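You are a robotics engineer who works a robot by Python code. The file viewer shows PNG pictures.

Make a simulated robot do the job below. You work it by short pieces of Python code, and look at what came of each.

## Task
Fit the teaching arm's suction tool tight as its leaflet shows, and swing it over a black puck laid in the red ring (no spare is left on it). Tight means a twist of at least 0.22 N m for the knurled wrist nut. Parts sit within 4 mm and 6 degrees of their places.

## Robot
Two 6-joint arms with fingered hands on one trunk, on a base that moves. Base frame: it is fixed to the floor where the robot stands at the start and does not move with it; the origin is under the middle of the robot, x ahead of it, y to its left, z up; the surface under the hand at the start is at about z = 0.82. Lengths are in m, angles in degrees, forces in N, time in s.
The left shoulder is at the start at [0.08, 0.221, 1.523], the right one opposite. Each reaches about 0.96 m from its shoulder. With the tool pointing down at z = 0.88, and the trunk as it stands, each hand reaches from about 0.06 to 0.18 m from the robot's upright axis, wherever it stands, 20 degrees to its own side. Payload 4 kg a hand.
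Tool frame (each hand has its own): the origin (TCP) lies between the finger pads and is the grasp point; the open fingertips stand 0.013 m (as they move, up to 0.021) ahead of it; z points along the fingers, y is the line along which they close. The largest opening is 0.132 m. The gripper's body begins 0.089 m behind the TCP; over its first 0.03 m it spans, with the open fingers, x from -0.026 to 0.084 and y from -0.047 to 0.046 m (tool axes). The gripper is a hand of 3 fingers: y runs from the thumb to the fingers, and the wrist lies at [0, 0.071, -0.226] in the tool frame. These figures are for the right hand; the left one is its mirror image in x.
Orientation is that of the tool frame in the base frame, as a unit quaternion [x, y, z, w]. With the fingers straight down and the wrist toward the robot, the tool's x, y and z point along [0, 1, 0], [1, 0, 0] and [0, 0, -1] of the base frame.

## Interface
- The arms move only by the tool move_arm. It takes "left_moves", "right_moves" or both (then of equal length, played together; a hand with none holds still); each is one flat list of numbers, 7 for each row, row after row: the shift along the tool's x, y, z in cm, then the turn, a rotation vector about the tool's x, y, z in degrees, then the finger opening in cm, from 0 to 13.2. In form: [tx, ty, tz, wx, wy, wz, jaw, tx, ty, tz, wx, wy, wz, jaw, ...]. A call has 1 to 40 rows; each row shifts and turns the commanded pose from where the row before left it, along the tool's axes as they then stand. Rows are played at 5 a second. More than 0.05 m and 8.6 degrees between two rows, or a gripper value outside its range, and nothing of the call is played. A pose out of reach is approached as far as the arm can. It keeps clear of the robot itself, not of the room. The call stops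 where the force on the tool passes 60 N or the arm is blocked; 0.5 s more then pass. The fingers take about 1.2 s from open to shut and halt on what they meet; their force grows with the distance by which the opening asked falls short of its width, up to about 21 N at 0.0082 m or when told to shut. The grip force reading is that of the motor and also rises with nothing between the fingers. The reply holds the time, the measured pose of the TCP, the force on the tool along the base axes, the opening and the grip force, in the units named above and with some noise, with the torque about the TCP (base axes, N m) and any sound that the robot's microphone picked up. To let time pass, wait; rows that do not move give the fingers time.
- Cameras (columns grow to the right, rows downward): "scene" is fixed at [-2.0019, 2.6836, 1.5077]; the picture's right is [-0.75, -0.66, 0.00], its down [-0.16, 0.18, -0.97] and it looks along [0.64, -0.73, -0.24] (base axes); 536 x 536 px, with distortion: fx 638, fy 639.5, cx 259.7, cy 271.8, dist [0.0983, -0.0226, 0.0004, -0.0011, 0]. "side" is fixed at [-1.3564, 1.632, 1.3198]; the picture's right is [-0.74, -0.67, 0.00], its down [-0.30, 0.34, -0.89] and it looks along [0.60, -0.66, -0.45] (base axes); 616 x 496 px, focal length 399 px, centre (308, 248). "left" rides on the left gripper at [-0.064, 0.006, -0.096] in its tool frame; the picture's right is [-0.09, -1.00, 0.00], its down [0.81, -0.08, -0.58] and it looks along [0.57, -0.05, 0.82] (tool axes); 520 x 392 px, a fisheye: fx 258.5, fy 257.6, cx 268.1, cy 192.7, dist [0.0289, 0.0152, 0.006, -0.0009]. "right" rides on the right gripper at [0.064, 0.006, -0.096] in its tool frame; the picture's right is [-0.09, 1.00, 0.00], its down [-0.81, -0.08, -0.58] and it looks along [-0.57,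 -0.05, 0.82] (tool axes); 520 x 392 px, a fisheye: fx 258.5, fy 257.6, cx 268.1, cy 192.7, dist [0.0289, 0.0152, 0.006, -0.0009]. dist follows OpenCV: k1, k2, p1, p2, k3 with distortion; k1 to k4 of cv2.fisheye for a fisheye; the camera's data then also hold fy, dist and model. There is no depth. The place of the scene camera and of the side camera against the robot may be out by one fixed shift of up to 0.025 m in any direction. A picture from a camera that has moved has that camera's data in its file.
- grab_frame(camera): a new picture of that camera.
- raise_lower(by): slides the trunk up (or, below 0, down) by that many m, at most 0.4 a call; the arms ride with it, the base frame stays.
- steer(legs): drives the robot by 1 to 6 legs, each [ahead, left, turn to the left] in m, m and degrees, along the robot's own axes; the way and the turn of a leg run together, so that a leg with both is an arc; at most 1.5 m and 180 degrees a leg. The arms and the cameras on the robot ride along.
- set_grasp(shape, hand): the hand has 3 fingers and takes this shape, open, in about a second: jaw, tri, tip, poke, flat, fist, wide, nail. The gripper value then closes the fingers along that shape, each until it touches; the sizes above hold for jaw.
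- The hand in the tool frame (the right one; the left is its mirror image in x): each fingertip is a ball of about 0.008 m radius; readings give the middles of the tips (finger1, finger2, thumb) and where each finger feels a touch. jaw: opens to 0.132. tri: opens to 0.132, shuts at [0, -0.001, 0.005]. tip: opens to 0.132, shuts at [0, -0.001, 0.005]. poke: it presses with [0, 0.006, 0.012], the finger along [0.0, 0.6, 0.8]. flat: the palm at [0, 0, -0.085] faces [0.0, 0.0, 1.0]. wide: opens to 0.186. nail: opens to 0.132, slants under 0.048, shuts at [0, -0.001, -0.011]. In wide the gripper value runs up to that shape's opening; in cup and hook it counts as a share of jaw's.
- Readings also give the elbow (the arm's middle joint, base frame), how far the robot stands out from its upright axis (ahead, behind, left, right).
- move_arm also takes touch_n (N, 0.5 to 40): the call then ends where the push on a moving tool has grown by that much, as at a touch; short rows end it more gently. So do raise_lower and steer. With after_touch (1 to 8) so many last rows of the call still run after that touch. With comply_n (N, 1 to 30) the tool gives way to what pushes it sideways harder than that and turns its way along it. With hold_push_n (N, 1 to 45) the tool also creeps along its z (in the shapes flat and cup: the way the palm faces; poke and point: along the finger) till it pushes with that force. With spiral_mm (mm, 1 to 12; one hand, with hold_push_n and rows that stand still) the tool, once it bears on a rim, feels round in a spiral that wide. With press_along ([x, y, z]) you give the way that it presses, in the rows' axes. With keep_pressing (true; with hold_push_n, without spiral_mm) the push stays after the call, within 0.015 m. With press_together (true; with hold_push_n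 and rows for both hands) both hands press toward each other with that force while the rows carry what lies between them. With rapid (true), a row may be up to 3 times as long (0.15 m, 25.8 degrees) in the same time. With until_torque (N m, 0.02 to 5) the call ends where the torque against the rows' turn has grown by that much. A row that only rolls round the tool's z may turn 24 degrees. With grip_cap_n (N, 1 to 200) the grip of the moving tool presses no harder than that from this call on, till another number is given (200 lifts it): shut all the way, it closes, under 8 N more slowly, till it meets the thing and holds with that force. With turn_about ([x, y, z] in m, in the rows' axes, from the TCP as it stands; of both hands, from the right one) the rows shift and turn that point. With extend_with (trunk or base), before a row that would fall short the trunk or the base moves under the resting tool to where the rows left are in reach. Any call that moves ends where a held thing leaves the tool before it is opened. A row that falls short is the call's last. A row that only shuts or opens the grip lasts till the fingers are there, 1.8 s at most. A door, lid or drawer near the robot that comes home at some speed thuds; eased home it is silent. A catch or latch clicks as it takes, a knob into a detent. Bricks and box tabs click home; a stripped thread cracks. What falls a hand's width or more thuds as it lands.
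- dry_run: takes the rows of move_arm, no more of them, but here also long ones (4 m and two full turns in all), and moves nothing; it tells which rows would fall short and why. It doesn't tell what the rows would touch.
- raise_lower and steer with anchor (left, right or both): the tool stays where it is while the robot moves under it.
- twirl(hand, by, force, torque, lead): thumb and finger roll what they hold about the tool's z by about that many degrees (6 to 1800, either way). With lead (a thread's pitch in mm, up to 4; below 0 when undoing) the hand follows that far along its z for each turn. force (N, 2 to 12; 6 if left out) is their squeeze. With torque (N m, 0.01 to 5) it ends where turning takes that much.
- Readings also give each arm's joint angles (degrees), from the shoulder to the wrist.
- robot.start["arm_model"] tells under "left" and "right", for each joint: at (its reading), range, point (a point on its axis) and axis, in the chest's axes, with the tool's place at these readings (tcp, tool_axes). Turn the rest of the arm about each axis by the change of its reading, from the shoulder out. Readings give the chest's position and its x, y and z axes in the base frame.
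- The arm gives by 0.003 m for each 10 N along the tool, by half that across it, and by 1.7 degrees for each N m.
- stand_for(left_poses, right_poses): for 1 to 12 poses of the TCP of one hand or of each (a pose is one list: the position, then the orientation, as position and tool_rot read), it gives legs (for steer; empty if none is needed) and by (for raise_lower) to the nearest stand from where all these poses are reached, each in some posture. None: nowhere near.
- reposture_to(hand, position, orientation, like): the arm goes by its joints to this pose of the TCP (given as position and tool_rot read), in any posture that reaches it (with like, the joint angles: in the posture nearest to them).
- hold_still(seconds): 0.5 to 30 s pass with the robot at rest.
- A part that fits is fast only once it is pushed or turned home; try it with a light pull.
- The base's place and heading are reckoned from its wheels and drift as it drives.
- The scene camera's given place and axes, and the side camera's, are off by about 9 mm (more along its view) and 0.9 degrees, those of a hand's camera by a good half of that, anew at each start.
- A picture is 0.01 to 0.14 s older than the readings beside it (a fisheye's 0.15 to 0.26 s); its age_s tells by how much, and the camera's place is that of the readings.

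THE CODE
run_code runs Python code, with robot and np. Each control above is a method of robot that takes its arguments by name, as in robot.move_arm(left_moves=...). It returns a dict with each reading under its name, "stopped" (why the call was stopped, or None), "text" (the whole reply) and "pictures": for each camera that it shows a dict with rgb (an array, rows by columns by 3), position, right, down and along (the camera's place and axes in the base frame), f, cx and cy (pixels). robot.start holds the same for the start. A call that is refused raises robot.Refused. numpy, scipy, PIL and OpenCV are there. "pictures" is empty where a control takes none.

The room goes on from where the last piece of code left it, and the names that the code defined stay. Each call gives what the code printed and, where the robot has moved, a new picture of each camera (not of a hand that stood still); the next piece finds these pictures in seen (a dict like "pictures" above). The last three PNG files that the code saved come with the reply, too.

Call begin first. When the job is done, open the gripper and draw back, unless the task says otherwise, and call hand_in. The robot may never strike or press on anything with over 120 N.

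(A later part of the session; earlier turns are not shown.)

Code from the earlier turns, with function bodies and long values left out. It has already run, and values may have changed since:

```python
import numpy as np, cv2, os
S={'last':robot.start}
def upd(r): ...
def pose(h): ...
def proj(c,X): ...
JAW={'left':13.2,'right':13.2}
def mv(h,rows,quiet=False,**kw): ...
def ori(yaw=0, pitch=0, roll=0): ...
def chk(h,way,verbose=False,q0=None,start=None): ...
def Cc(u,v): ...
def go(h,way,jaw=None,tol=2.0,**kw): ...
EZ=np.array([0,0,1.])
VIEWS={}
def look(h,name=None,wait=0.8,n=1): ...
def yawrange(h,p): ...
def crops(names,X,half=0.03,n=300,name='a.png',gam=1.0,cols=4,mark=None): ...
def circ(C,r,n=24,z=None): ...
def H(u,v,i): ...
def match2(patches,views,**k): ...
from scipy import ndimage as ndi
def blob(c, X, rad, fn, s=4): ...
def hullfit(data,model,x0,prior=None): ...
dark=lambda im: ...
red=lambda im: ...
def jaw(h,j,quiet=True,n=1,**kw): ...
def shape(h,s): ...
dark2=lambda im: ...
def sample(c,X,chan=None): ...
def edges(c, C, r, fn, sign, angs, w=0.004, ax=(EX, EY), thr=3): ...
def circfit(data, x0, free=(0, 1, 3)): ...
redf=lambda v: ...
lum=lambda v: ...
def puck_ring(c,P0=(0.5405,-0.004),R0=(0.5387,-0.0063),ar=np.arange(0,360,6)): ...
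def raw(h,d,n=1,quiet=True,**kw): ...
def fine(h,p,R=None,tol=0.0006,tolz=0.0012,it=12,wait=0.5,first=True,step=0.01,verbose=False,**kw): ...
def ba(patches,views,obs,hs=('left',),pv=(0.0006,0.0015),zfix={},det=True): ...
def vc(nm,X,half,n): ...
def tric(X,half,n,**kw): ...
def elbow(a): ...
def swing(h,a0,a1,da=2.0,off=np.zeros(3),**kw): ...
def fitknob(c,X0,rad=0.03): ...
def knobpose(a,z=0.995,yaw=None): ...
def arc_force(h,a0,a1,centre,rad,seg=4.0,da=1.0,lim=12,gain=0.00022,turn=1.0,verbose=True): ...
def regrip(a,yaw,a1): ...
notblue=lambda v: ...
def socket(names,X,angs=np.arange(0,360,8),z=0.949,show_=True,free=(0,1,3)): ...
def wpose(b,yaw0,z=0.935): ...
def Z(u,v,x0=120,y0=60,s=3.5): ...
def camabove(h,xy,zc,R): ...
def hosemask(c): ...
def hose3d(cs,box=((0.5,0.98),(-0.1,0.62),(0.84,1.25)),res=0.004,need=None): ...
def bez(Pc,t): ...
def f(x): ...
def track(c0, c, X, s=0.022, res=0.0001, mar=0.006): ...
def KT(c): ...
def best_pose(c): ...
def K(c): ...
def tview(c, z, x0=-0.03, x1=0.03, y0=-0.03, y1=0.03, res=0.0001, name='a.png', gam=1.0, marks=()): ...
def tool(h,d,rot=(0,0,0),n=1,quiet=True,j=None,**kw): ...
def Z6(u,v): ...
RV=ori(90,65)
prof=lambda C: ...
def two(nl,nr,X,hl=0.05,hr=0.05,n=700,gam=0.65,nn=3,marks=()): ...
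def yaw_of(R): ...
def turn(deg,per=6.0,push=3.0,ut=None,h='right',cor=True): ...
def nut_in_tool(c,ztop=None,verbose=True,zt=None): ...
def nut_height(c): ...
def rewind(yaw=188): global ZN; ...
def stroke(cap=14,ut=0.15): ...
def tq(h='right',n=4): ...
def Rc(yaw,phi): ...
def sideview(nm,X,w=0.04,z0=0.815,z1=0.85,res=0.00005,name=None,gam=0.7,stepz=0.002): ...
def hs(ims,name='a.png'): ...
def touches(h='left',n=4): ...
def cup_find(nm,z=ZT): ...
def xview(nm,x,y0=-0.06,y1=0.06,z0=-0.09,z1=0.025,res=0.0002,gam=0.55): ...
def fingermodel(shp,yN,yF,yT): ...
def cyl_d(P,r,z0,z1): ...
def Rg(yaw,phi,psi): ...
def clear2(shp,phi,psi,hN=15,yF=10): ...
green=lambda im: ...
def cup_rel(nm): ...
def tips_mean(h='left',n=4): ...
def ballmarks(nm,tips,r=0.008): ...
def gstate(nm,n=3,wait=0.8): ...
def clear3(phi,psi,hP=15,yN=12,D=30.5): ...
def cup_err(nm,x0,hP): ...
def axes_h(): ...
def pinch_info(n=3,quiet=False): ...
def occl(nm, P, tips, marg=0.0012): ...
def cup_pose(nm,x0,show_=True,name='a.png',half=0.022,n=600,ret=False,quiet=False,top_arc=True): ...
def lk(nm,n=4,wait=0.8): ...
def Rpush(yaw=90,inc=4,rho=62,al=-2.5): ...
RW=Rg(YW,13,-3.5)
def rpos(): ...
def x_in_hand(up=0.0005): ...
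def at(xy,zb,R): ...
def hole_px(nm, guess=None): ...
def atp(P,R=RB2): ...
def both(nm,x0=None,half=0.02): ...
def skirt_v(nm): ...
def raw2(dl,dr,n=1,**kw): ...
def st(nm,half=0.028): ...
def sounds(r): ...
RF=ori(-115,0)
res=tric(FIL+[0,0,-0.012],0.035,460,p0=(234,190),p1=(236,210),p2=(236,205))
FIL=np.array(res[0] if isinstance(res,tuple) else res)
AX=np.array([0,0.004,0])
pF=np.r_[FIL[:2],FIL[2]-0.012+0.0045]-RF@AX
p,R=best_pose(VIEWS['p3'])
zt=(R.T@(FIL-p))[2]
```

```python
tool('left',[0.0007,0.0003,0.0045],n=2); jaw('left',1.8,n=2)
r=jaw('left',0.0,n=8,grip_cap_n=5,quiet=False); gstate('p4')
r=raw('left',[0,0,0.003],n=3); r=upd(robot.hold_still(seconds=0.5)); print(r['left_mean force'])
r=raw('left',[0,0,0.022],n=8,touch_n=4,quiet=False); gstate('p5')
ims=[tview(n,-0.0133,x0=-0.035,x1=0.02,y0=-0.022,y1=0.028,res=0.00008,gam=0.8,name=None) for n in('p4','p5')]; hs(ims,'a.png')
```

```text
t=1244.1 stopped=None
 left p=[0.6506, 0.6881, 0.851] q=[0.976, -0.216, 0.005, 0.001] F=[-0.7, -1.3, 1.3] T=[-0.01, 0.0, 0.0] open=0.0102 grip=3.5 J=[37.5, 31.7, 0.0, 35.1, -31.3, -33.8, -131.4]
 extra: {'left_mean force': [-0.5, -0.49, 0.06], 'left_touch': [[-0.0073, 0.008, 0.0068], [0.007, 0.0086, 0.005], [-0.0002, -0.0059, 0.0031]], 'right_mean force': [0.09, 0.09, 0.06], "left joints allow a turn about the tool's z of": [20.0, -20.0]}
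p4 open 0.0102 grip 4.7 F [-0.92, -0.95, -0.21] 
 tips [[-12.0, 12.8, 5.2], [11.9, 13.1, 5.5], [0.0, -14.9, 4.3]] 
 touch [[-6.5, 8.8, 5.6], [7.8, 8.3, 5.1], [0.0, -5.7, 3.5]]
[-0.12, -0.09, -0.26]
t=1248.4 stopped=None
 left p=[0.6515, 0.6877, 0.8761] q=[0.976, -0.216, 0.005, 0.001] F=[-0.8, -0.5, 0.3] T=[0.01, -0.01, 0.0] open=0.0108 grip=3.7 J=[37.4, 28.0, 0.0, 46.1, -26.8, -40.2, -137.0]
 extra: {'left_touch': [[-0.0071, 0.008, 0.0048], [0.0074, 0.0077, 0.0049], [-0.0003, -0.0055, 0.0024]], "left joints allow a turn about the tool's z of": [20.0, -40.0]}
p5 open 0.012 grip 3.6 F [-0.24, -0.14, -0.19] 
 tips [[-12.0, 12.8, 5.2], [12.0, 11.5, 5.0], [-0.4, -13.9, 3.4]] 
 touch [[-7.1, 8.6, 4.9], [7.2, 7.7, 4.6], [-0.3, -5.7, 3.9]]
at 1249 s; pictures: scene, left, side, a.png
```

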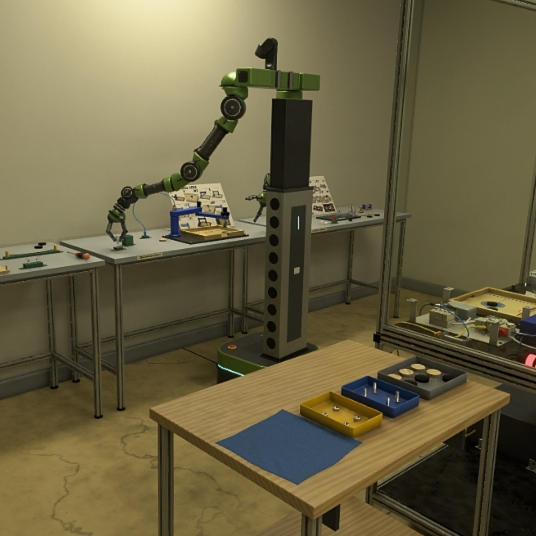

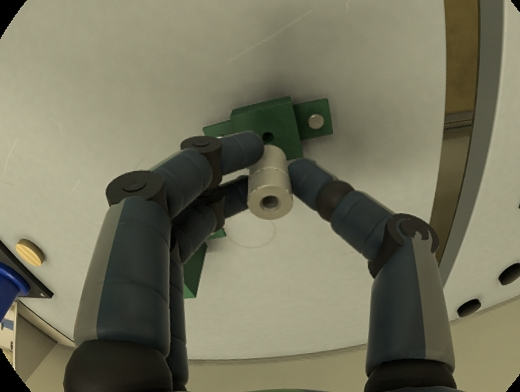

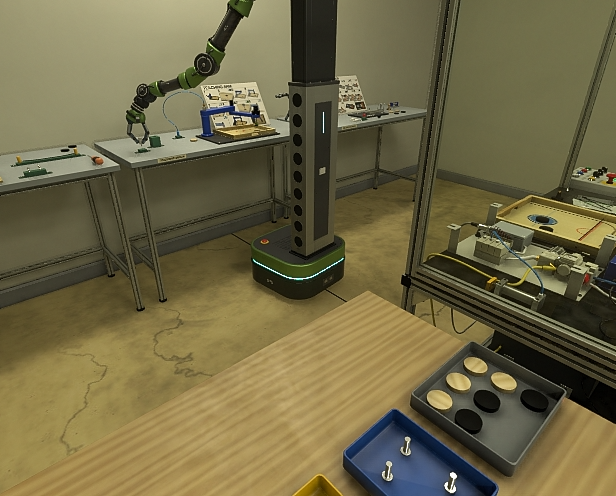

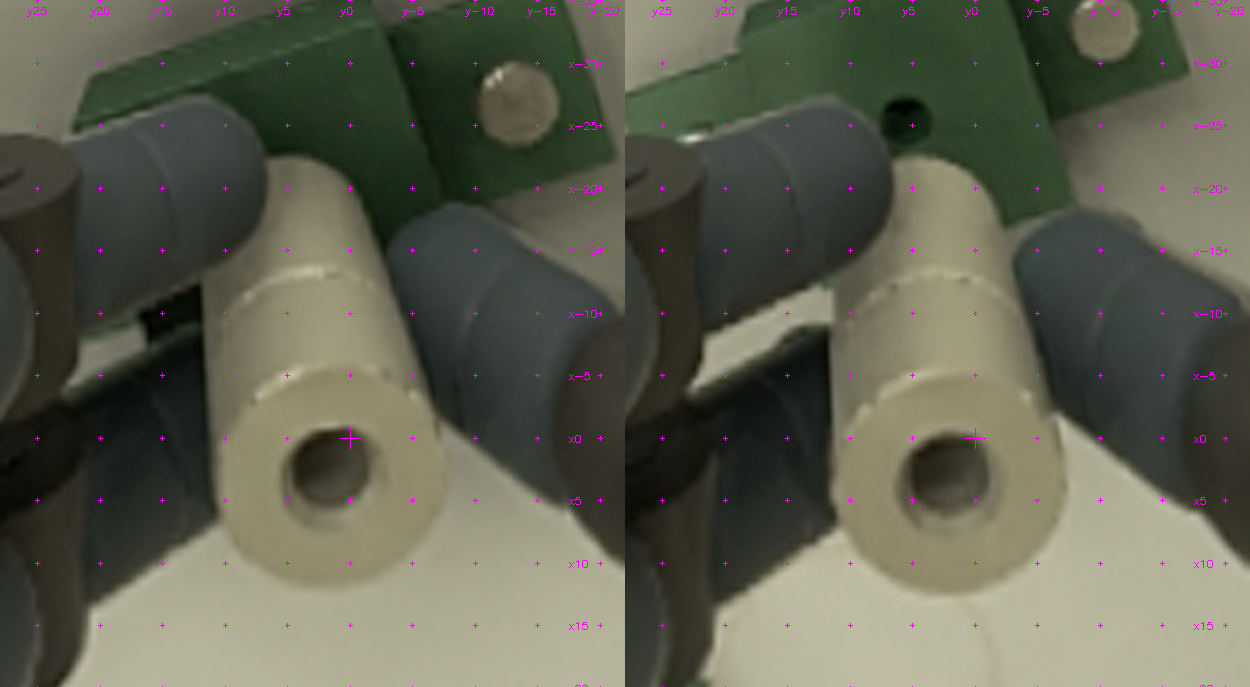

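```python
go('left',[(np.array([0.645,0.68,0.93]),RF),(np.array([0.56,0.54,0.95]),RF)],step=0.022,quiet=True)
r=upd(robot.raise_lower(by=0.038,anchor='right')); print(r['chest position'],r['stopped'])
RS=ori(-138,0); TUBE=np.array([0.5417,-0.0038,0.991])
pS=TUBE+[0,0,0.05]-RS@np.array([0,0.003,0])
way=[(np.array([0.50,0.30,1.04]),ori(-128,0)),(np.array([0.53,0.08,1.05]),RS),(pS,RS)]
print(chk('left',way))
go('left',way,step=0.022)
two('q0','q0r',TUBE+[0,0,0.018],0.04,0.04,gam=0.8)
```

```text
[0.121, 0.0814, 1.5833] None
[([-12.7, -16.9, 0.0, 121.8, -35.6, -86.1, -119.0], 0), ([-43.9, 2.2, 0.0, 104.9, -40.6, -100.5, -104.4], 0), ([-50.1, 12.5, 0.0, 90.6, -40.8, -101.3, -97.1], 0)]
t=1262.2 stopped=None
 left p=[0.5453, -0.0021, 1.0396] q=[0.914, -0.406, 0.0, 0.0] F=[-0.7, -0.5, -0.3] T=[-0.01, 0.02, 0.0] open=0.0096 grip=3.9 J=[-50.2, 11.7, 0.0, 91.9, -41.0, -101.5, -97.2]
 extra: {'left_touch': [[-0.0071, 0.0079, 0.0061], [0.0065, 0.0071, 0.0037], [0.0001, -0.007, 0.0038]], "left joints allow a turn about the tool's z of": [70.0, -20.0]}
L [ 0.5446 -0.0016  1.0403] [0.17, 0.07, -0.02] R [ 0.4619 -0.1507  0.9757] [-0.12, -0.29, 0.2]
picture-right dirs L [-0.6845 -0.729 ] R [ 0.8435 -0.5372] mm/px 0.114 0.114
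at 1263 s; pictures: scene, left, side, a.png
```

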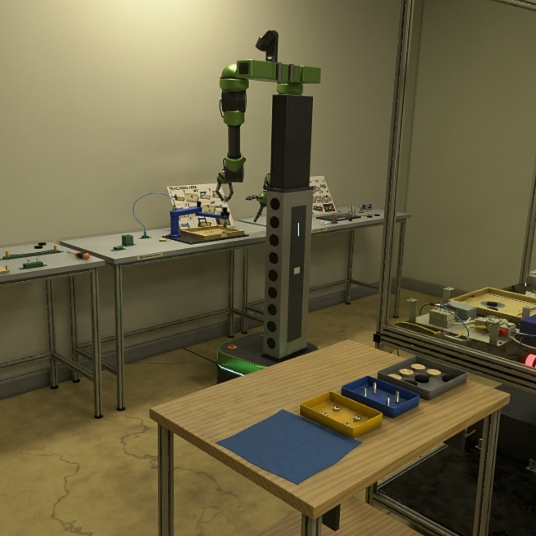

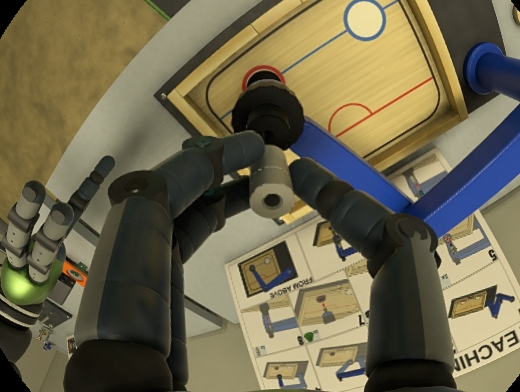

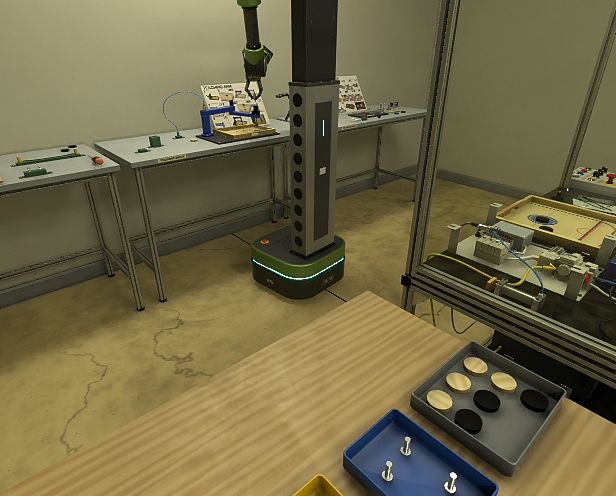

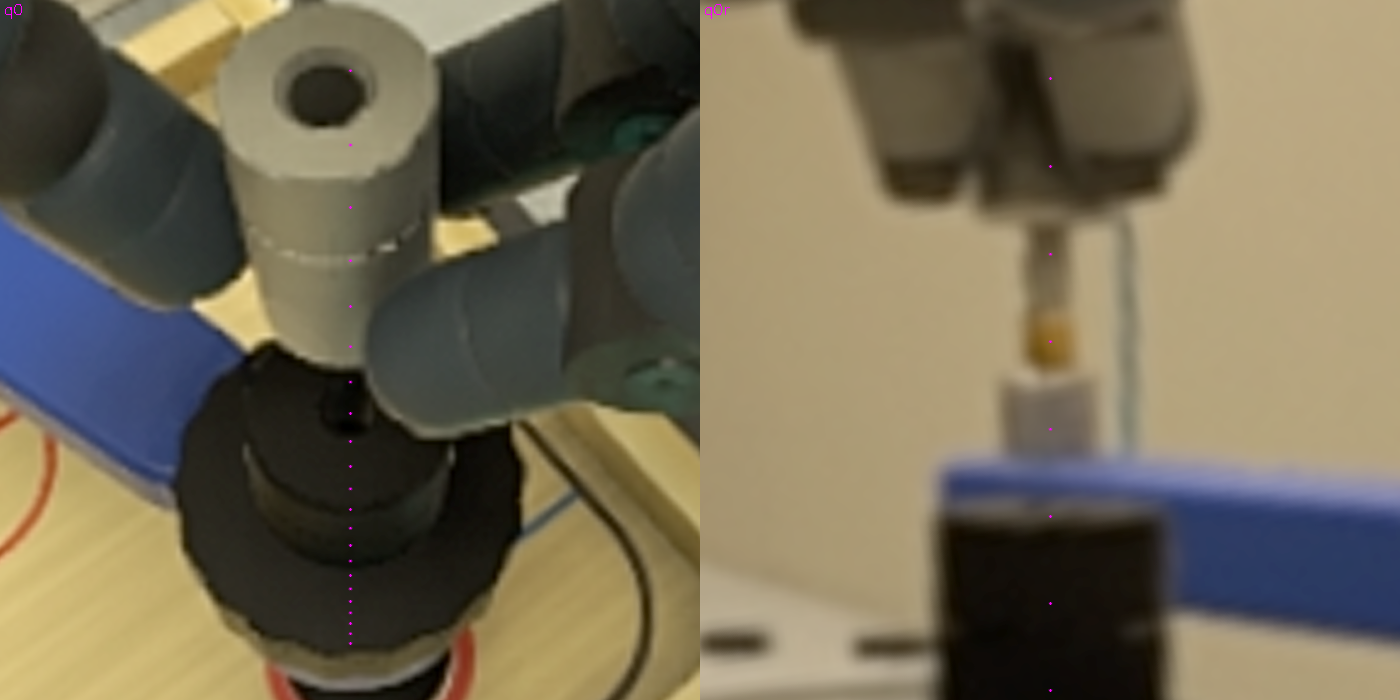

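```python
jaw('right',1.0,n=3)
RV4=ori(126,65); PV4=np.array([0.645,-0.095,0.98])
way=[(np.array([0.56,-0.15,0.98]),ori(105,65)),(PV4,RV4)]
print(chk('right',way)); go('right',way,step=0.025)
two('q1','q1r',TUBE+[0,0,0.028],0.04,0.04,gam=0.8)
```

```text
[([23.6, 11.6, 0.0, 70.4, 19.4, -97.8, -128.5], 0), ([10.0, 38.7, 0.0, 26.9, 17.2, -84.4, -140.3], 0)]
t=1269.6 stopped=None
 right p=[0.643, -0.0962, 0.9803] q=[-0.262, 0.803, 0.51, -0.164] F=[-0.4, 0.6, 0.3] T=[0.01, -0.02, -0.01] open=0.0085 grip=0.0 J=[10.0, 35.1, 0.0, 34.0, 17.0, -87.3, -139.6]
 extra: {'left_touch': [[-0.0065, 0.0083, 0.006], [0.0068, 0.0083, 0.0052], [0.0, -0.0053, 0.0039]], "right joints allow a turn about the tool's z of": [10.0, -30.0]}
L [ 0.5451 -0.0014  1.0399] [-0.15, 0.17, -0.1] R [ 0.644  -0.0962  0.9808] [-0.04, -0.3, 0.12]
picture-right dirs L [-0.6889 -0.7248] R [0.9014 0.433 ] mm/px 0.114 0.114
at 1270 s; pictures: scene, right, side, a.png
```

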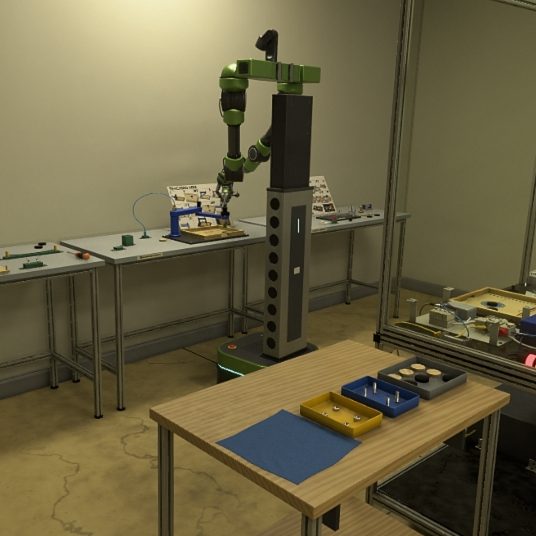

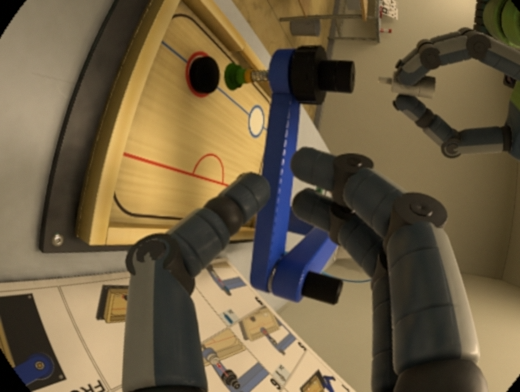

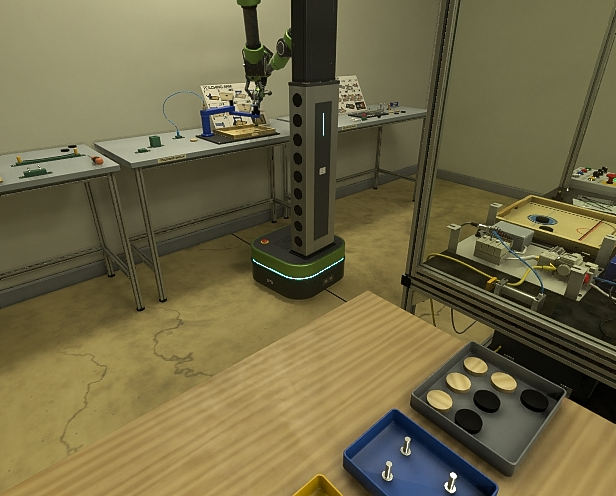

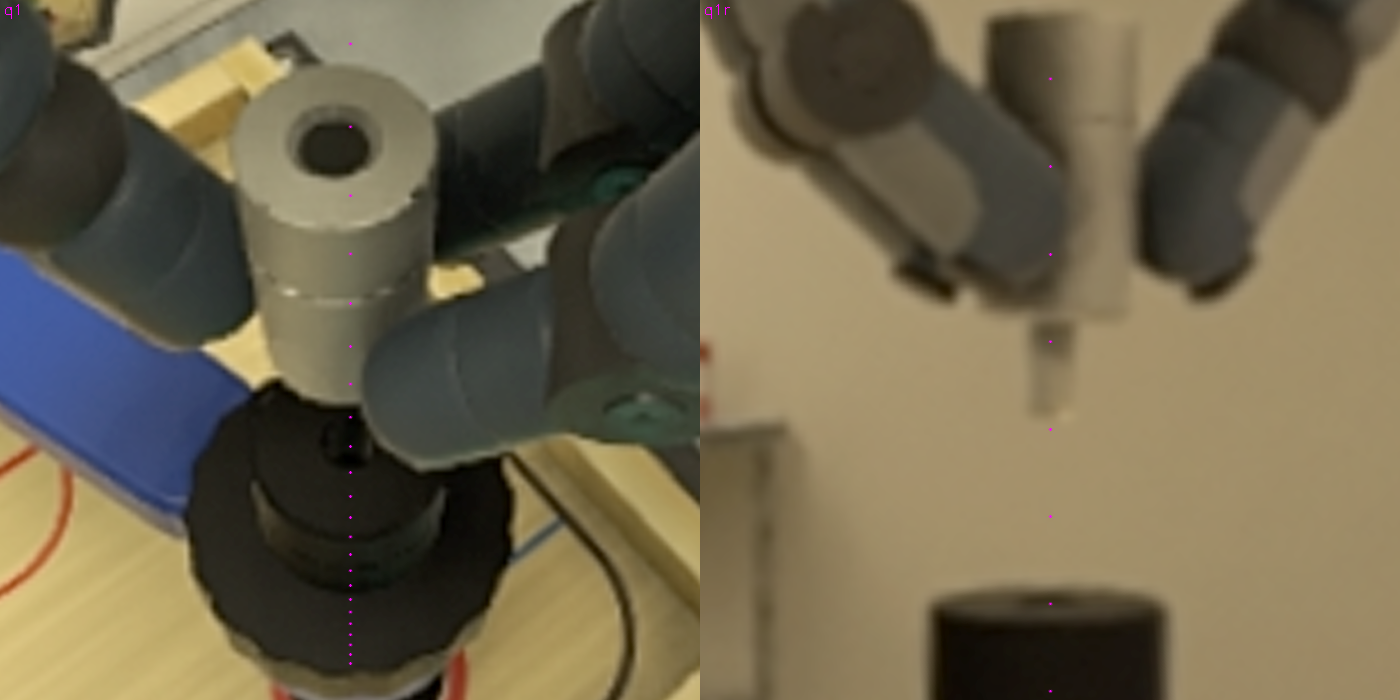

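```python
Rl=pose('left')[1]; lean=np.array([0.8,0.6,0])   # the filter's top leans this way
rot=np.cross(lean,EZ)*2.0
mv('left',[[0,0,0]+list(Rl.T@rot/2)+[JAW['left']]]*2,quiet=True,turn_about=[0,0.003,0.028])
raw('left',[0,-0.0006,-0.017],n=6)
two('q2','q2r',TUBE+[0,0,0.018],0.036,0.036,gam=0.8)
```

```text
L [ 0.5446 -0.0011  1.0244] [0.11, 0.15, -0.39] R [ 0.6449 -0.096   0.9808] [0.02, 0.31, 0.17]
picture-right dirs L [-0.6459 -0.7634] R [0.8992 0.4376] mm/px 0.103 0.103
at 1274 s; pictures: scene, left, side, a.png
```

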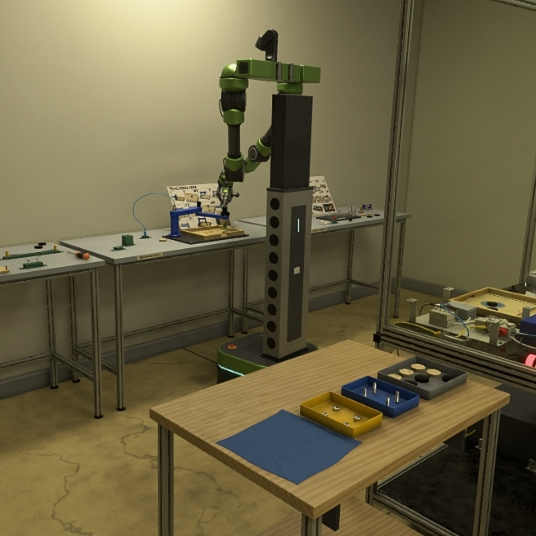

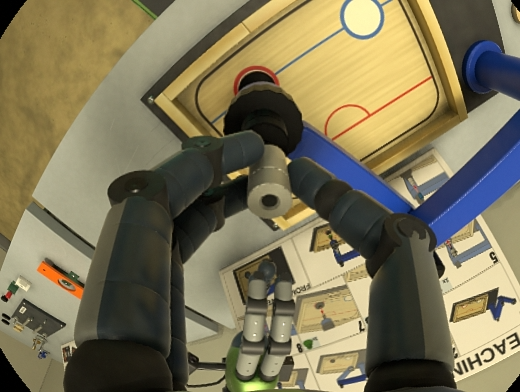

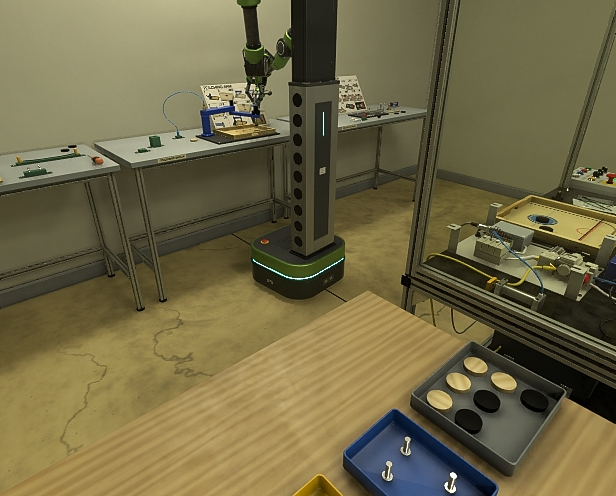

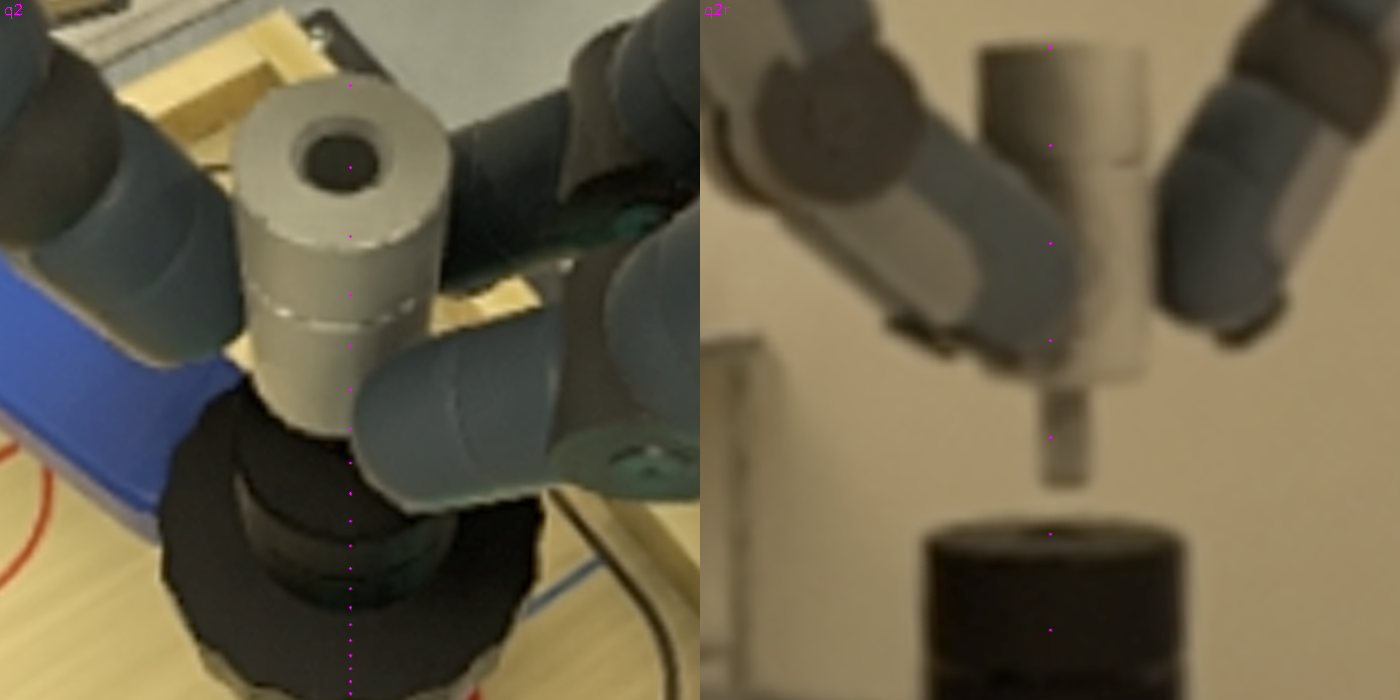

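```python
raw('left',[-0.0007,-0.0005,-0.0035],n=2)
r=raw('left',[0,0,-0.0075],n=15,touch_n=2.0,quiet=False)
two('q3','q3r',TUBE+[0,0,0.014],0.036,0.036,gam=0.8)
```

```text
t=1277.7 stopped=None
 left p=[0.5447, -0.0025, 1.0128] q=[0.913, -0.407, 0.01, -0.017] F=[-0.4, -0.9, 0.1] T=[0.03, 0.0, -0.02] open=0.0088 grip=3.3 J=[-51.5, 11.3, 0.0, 87.0, -42.8, -98.1, -93.0]
 extra: {'left_touch': [[-0.0068, 0.008, 0.0068], [0.0067, 0.0075, 0.0049], [0.0004, -0.0056, 0.0039]], "left joints allow a turn about the tool's z of": [70.0, -30.0]}
L [ 0.545  -0.0026  1.0132] [0.13, 0.06, 0.31] R [ 0.6449 -0.096   0.9808] [-0.07, 0.04, -0.35]
picture-right dirs L [-0.6344 -0.773 ] R [0.8992 0.4376] mm/px 0.103 0.103
at 1278 s; pictures: scene, left, side, a.png
```

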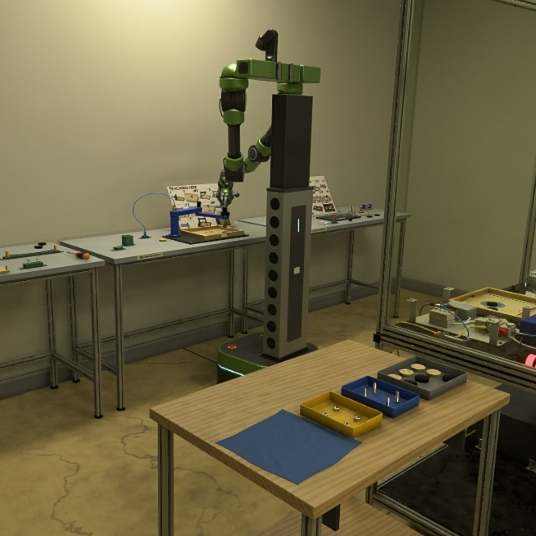

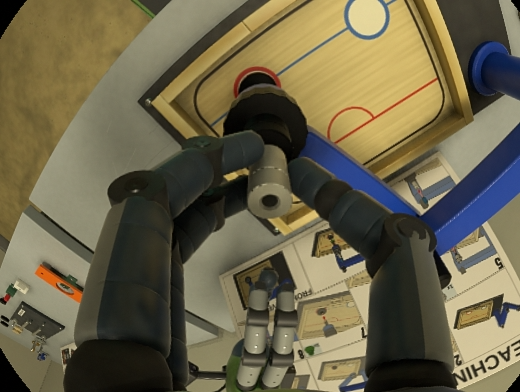

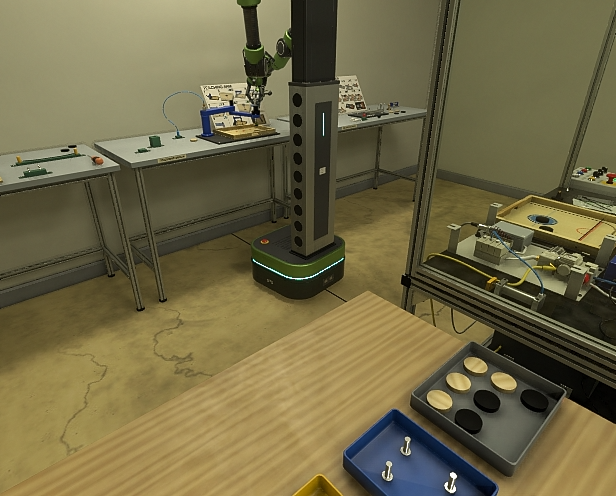

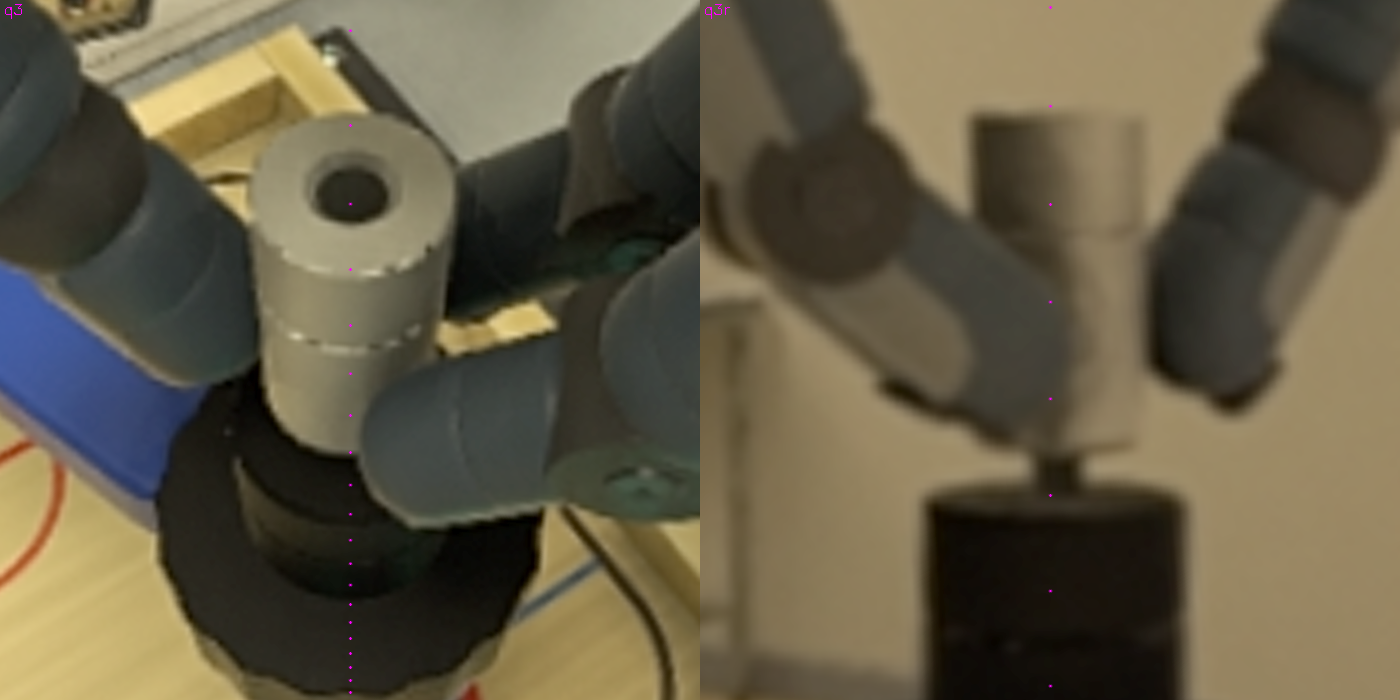

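```python
jaw('left',0.0,n=3,grip_cap_n=10)
def push(h,steps,fmax,sign=-1):
    for dz in steps:
        r=raw(h,[0,0,sign*dz],n=2); s=sounds(r); r=upd(robot.hold_still(seconds=0.5)); F=r[h+'_mean force']
        print(r[h+'_position'],F,r[h+'_grip_force'],s,sounds(r))
        if -sign*F[2]>fmax or np.hypot(*F[:2])>4: break
push('left',[0.003,0.0015,0.001,0.001,0.001,0.001,0.001,0.001],6)
two('q4','q4r',TUBE+[0,0,0.014],0.036,0.036,gam=0.8)
```

```text
[0.545, -0.0025, 1.0113] [-1.02, 0.41, 0.18] 6.5 {} {}
[0.5454, -0.0022, 1.0089] [-1.26, 0.74, -0.14] 7.1 {} {}
[0.5442, -0.0007, 1.0094] [-0.27, 0.11, 0.37] 7.4 {} {}
[0.5434, -0.0014, 1.0073] [0.13, -0.38, 0.94] 7.3 {} {}
[0.5443, -0.0031, 1.0071] [-0.06, 1.27, 2.21] 7.3 {} {}
[0.5444, -0.0029, 1.0067] [0.44, -0.2, 3.65] 10.6 {'heard': 'snap'} {}
[0.545, -0.0024, 1.0072] [0.16, -0.34, 5.98] 9.7 {} {}
[0.5451, -0.0026, 1.007] [0.04, 1.79, 7.23] 10.1 {} {}
L [ 0.5447 -0.0027  1.0063] [0.52, 2.25, 6.77] R [ 0.6437 -0.0954  0.9815] [-0.11, -0.27, -0.18]
picture-right dirs L [-0.631  -0.7757] R [0.9008 0.4343] mm/px 0.103 0.103
at 1290 s; pictures: scene, left, side, a.png
```

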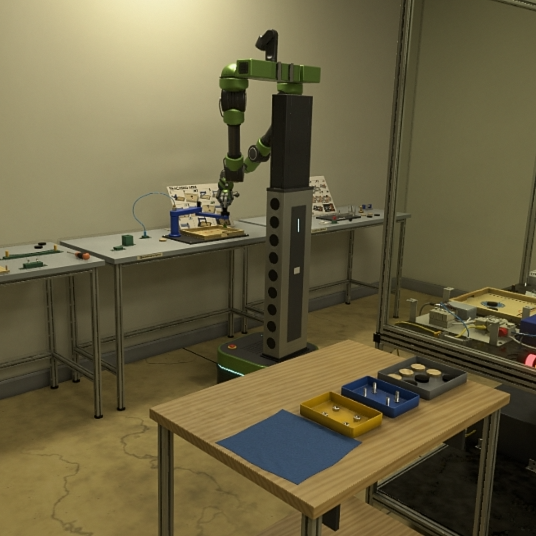

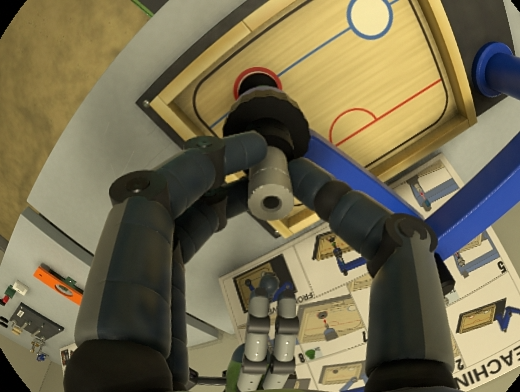

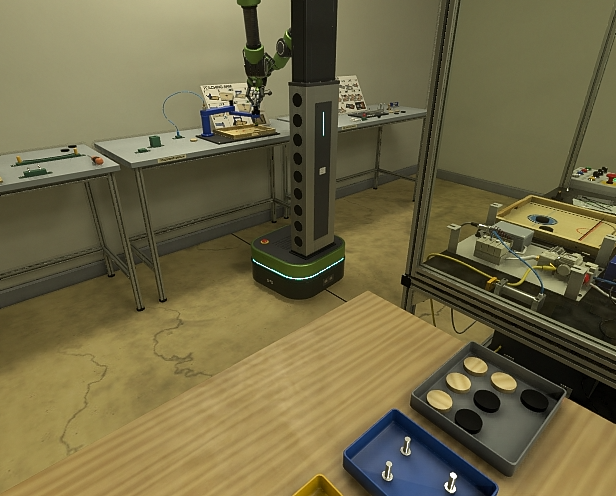

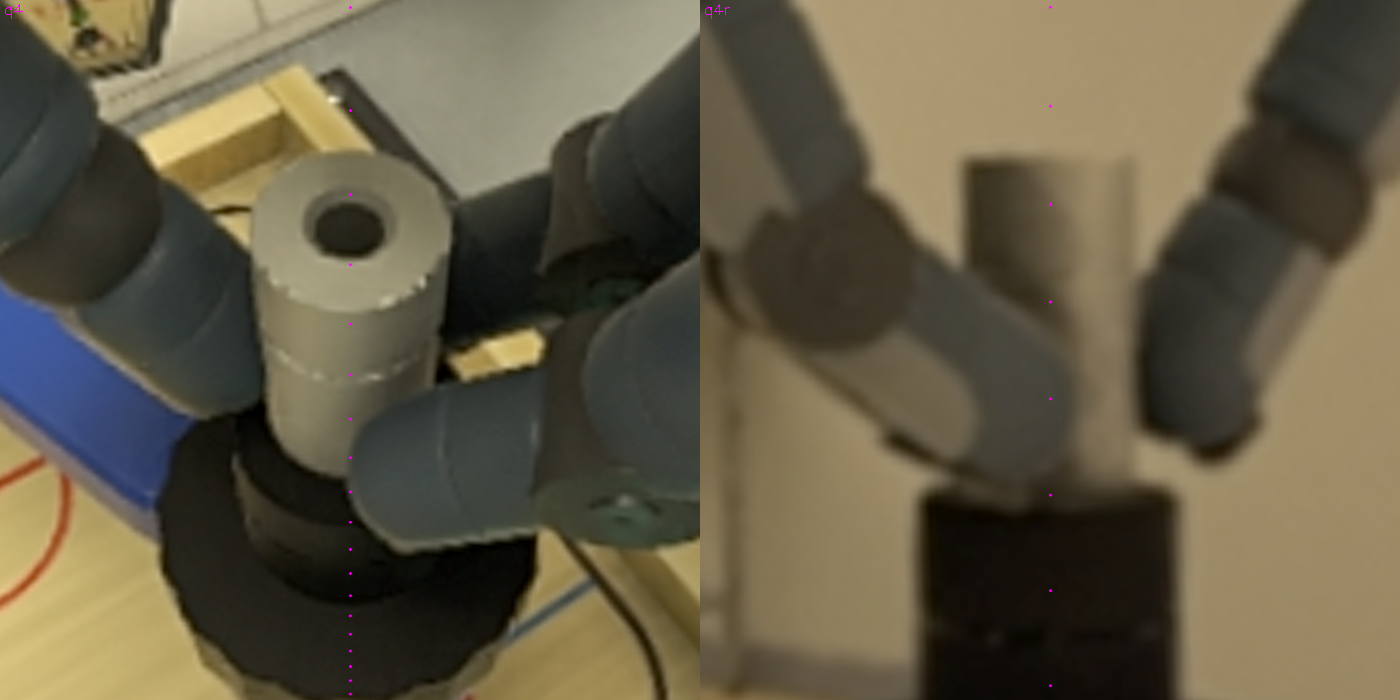

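```python
push('left',[0.002,0.001,0.001,0.0008,0.0008,0.0008],2.2,sign=1)
look('right','q5r',n=3,wait=0)
push('left',[0.0015,0.001,0.001,0.001],3.5)
raw('left',[0,0,0.001]); jaw('left',0.0,n=3,grip_cap_n=2); jaw('left',1.8,n=3); jaw('left',4.0,n=3,grip_cap_n=200)
raw('left',[0,0,0.05],n=5)
two('q6','q6r',TUBE+[0,0,0.014],0.036,0.036,gam=0.8)
crops(['q4r','q5r','q6r'],TUBE+[0,0,0.014],0.03,450,'b.png',gam=0.8);
```

```text
[0.545, -0.0027, 1.0074] [2.05, 0.66, 2.68] 10.4 {} {}
[0.5448, -0.0023, 1.0075] [2.39, -1.04, 1.75] 10.1 {} {}
[0.5447, -0.0021, 1.0074] [1.1, -1.1, 1.51] 9.7 {} {}
[0.5434, -0.0017, 1.0071] [-0.72, -0.54, 0.09] 6.7 {} {}
[0.5432, -0.0022, 1.0077] [0.5, -0.69, -5.89] 9.1 {} {}
[0.5434, -0.0024, 1.0073] [-1.46, 0.22, -2.31] 9.7 {} {}
[0.5436, -0.0025, 1.0058] [-0.16, -0.91, 0.72] 6.6 {} {}
[0.5435, -0.0024, 1.0054] [0.32, -1.29, 3.52] 9.9 {} {}
L [ 0.5439 -0.0026  1.0565] [-0.07, 0.16, 0.18] R [ 0.645  -0.0956  0.9806] [0.07, 0.04, 0.0]
picture-right dirs L [-0.6246 -0.7809] R [0.8988 0.4383] mm/px 0.103 0.103
at 1306 s; pictures: scene, left, side, a.png, b.png
```

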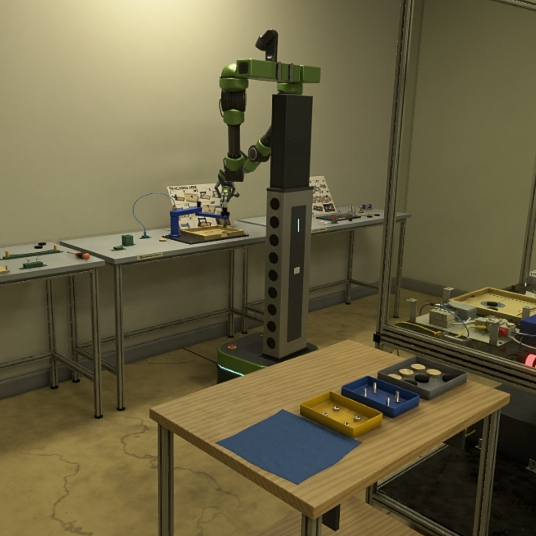

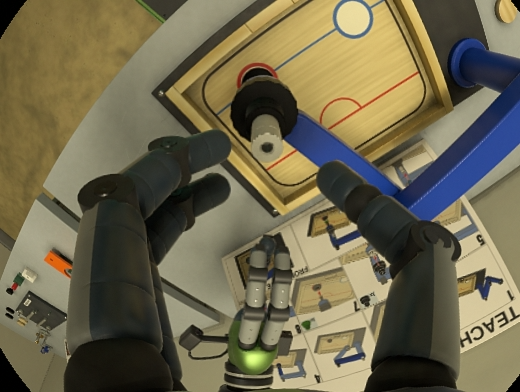

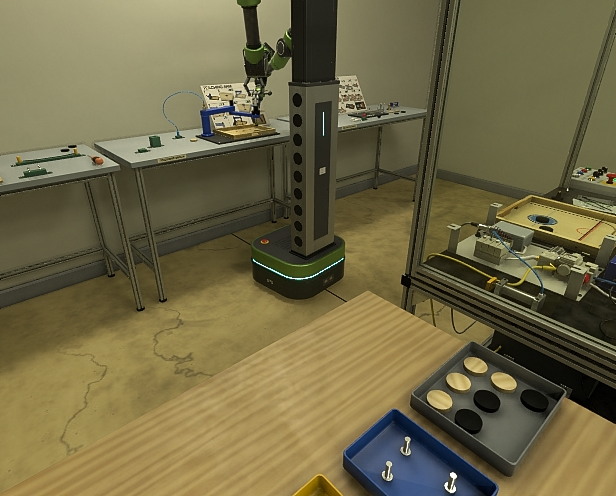

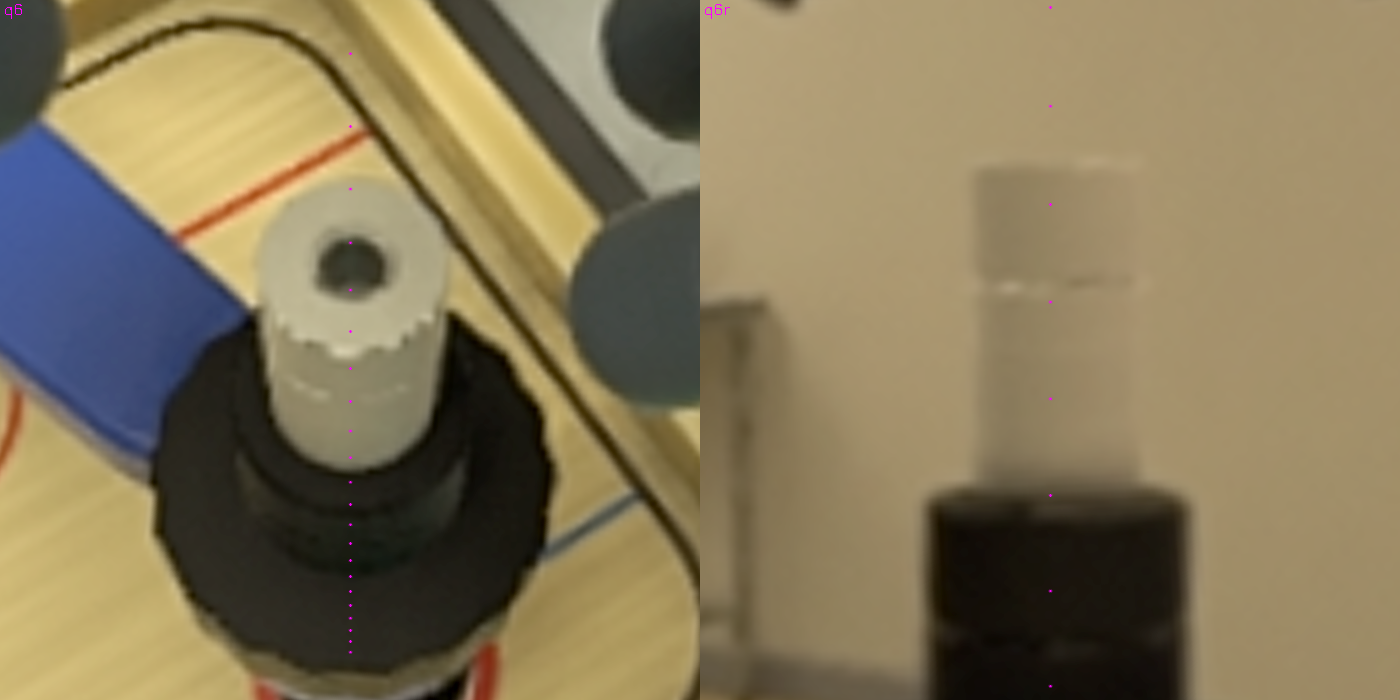

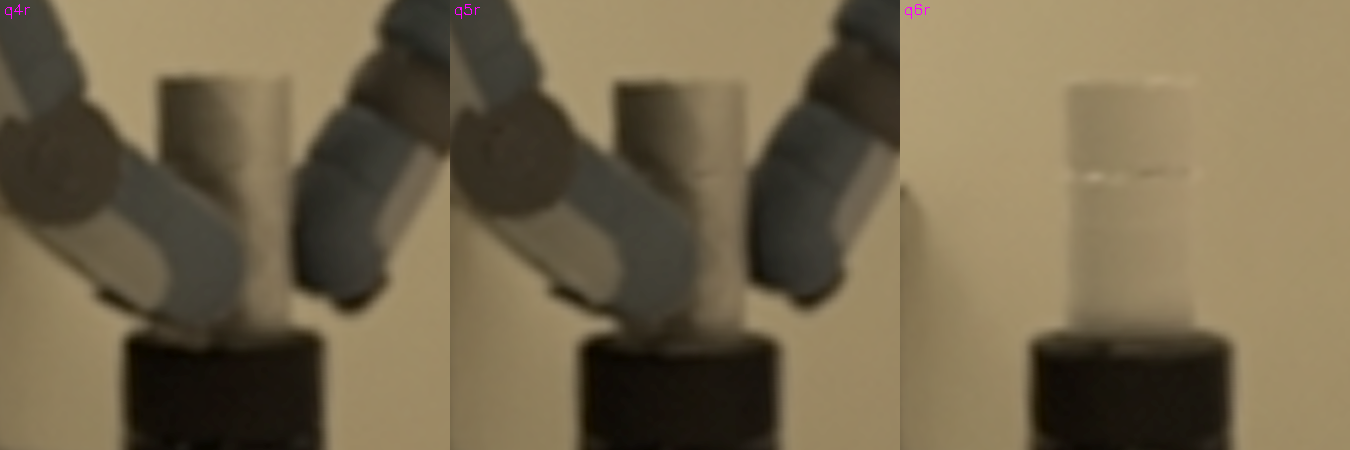

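```python
def sil(nm,X,z,r,feat,w=0.004):
    # lateral position (m, to the picture's right) of the middle of an upright round thing of radius ~r at height z
    c=K(nm); a=np.r_[X[:2],0]-c['position']; a[2]=0; a/=np.linalg.norm(a); rg=np.cross(a,EZ); I=ndi.gaussian_filter(feat(c['rgb'].astype(np.float32)),0.5); e=[]
    for sg in(-1,1):
        s=np.arange(r-w,r+w,0.00005); out=[]
        for dz in(-0.0008,0,0.0008):
            uv=proj(c,np.r_[X[:2],z+dz]+sg*s[:,None]*rg); v=ndi.map_coordinates(I,[uv[:,1],uv[:,0]],order=3); out.append(s[(-np.gradient(v)).argmax()])
        e.append(sg*np.mean(out))
    return (e[0]+e[1])/2,(e[1]-e[0])/2,rg[:2]
dark=lambda im:-im[...,0]
def offs(names,top_='cup',X=None,verbose=True):
    X=np.array([0.541,-0.005]) if X is None else X; A=[];b=[];b2=[]
    for nm in names:
        t='cup' if (nm,'cup') in KIND else 'collar'
        pk,rp,rg=sil(nm,X,0.8425,0.020,dark,0.006)
        rn,rr,_=sil(nm,X,0.837,0.0265,lambda im:-im[...,1],0.005) if False else (0,0,0)
        if t=='cup': cu,rc,_=sil(nm,X,0.8735,0.0138,lambda im:im[...,1]-im[...,0],0.005)
        else: cu,rc,_=sil(nm,X,0.8935,0.0068,lambda im:(im[...,0]-im[...,2])/(im[...,0]+10),0.004)
        if verbose: print(nm,'dir',rg.round(2),'puck %.2f (r %.1f)  tool %.2f (r %.1f)  diff %.2f'%(pk*1e3,rp*1e3,cu*1e3,rc*1e3,(cu-pk)*1e3))
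        A.append(rg); b.append(cu-pk)
    d=np.linalg.lstsq(np.array(A),np.array(b),rcond=None)[0]; print('tool - puck (mm)',(d*1e3).round(2),'res',((np.array(A)@d-b)*1e3).round(2)); return d
KIND={(n,'cup') for n in('o5','o5r','q6r','q0r','q1r')}
offs(['w0','h0','rb1','rb0','s0','o5r','q6r','q0r'])
crops(['w0','q0r','q6r'],np.array([0.541,-0.005,0.865]),0.04,450,gam=0.8,mark=[np.array([[0.541,-0.005,z] for z in np.arange(0.837,0.9,0.004)])]);
```

```text
w0 dir [-0.09 -1.  ] puck 2.45 (r 20.4)  tool -1.33 (r 6.9)  diff -3.78
h0 dir [-0.09 -1.  ] puck 3.24 (r 20.6)  tool -1.43 (r 6.0)  diff -4.67
rb1 dir [1.   0.03] puck -1.31 (r 20.4)  tool 0.58 (r 6.6)  diff 1.89
rb0 dir [0.99 0.15] puck -0.84 (r 20.2)  tool 1.39 (r 6.3)  diff 2.23
s0 dir [ 0.85 -0.53] puck 0.53 (r 19.9)  tool 0.01 (r 6.2)  diff -0.52
o5r dir [1.   0.07] puck -1.27 (r 20.4)  tool 1.25 (r 13.7)  diff 2.52
q6r dir [0.9  0.44] puck -1.42 (r 19.9)  tool 2.16 (r 13.5)  diff 3.57
q0r dir [ 0.84 -0.54] puck 0.80 (r 20.1)  tool 0.67 (r 12.9)  diff -0.13
tool - puck (mm) [1.98 3.98] res [-0.36  0.52  0.2   0.34  0.07 -0.28 -0.03 -0.33]
at 1306 s; pictures: a.png
```

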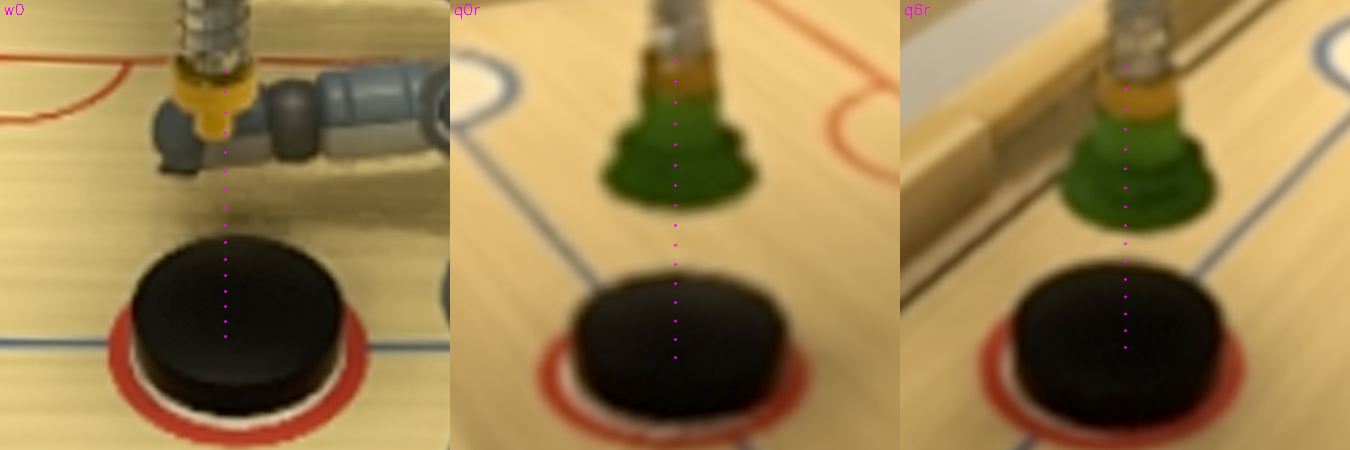

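```python
TUBE=np.array([0.5421,-0.0036,0.9905])
pT=np.r_[TUBE[:2],0.983]-RS@np.array([0,0.0028,0])
go('left',(pT+[0,0,0.07],RS),jaw=5,quiet=True); go('left',(pT,RS),step=0.012,quiet=True,touch_n=4); jaw('left',3.4,n=2)
lk('r0'); p,R=best_pose(VIEWS['r0']); print(p-pT)
zt=(R.T@(TUBE-p))[2]
tview('r0',zt,x0=-0.03,x1=0.03,y0=-0.03,y1=0.035,res=0.0001,gam=0.6);
```

```text
[-0.0005 -0.0014 -0.001 ]
at 1312 s; pictures: scene, left, side, a.png
```

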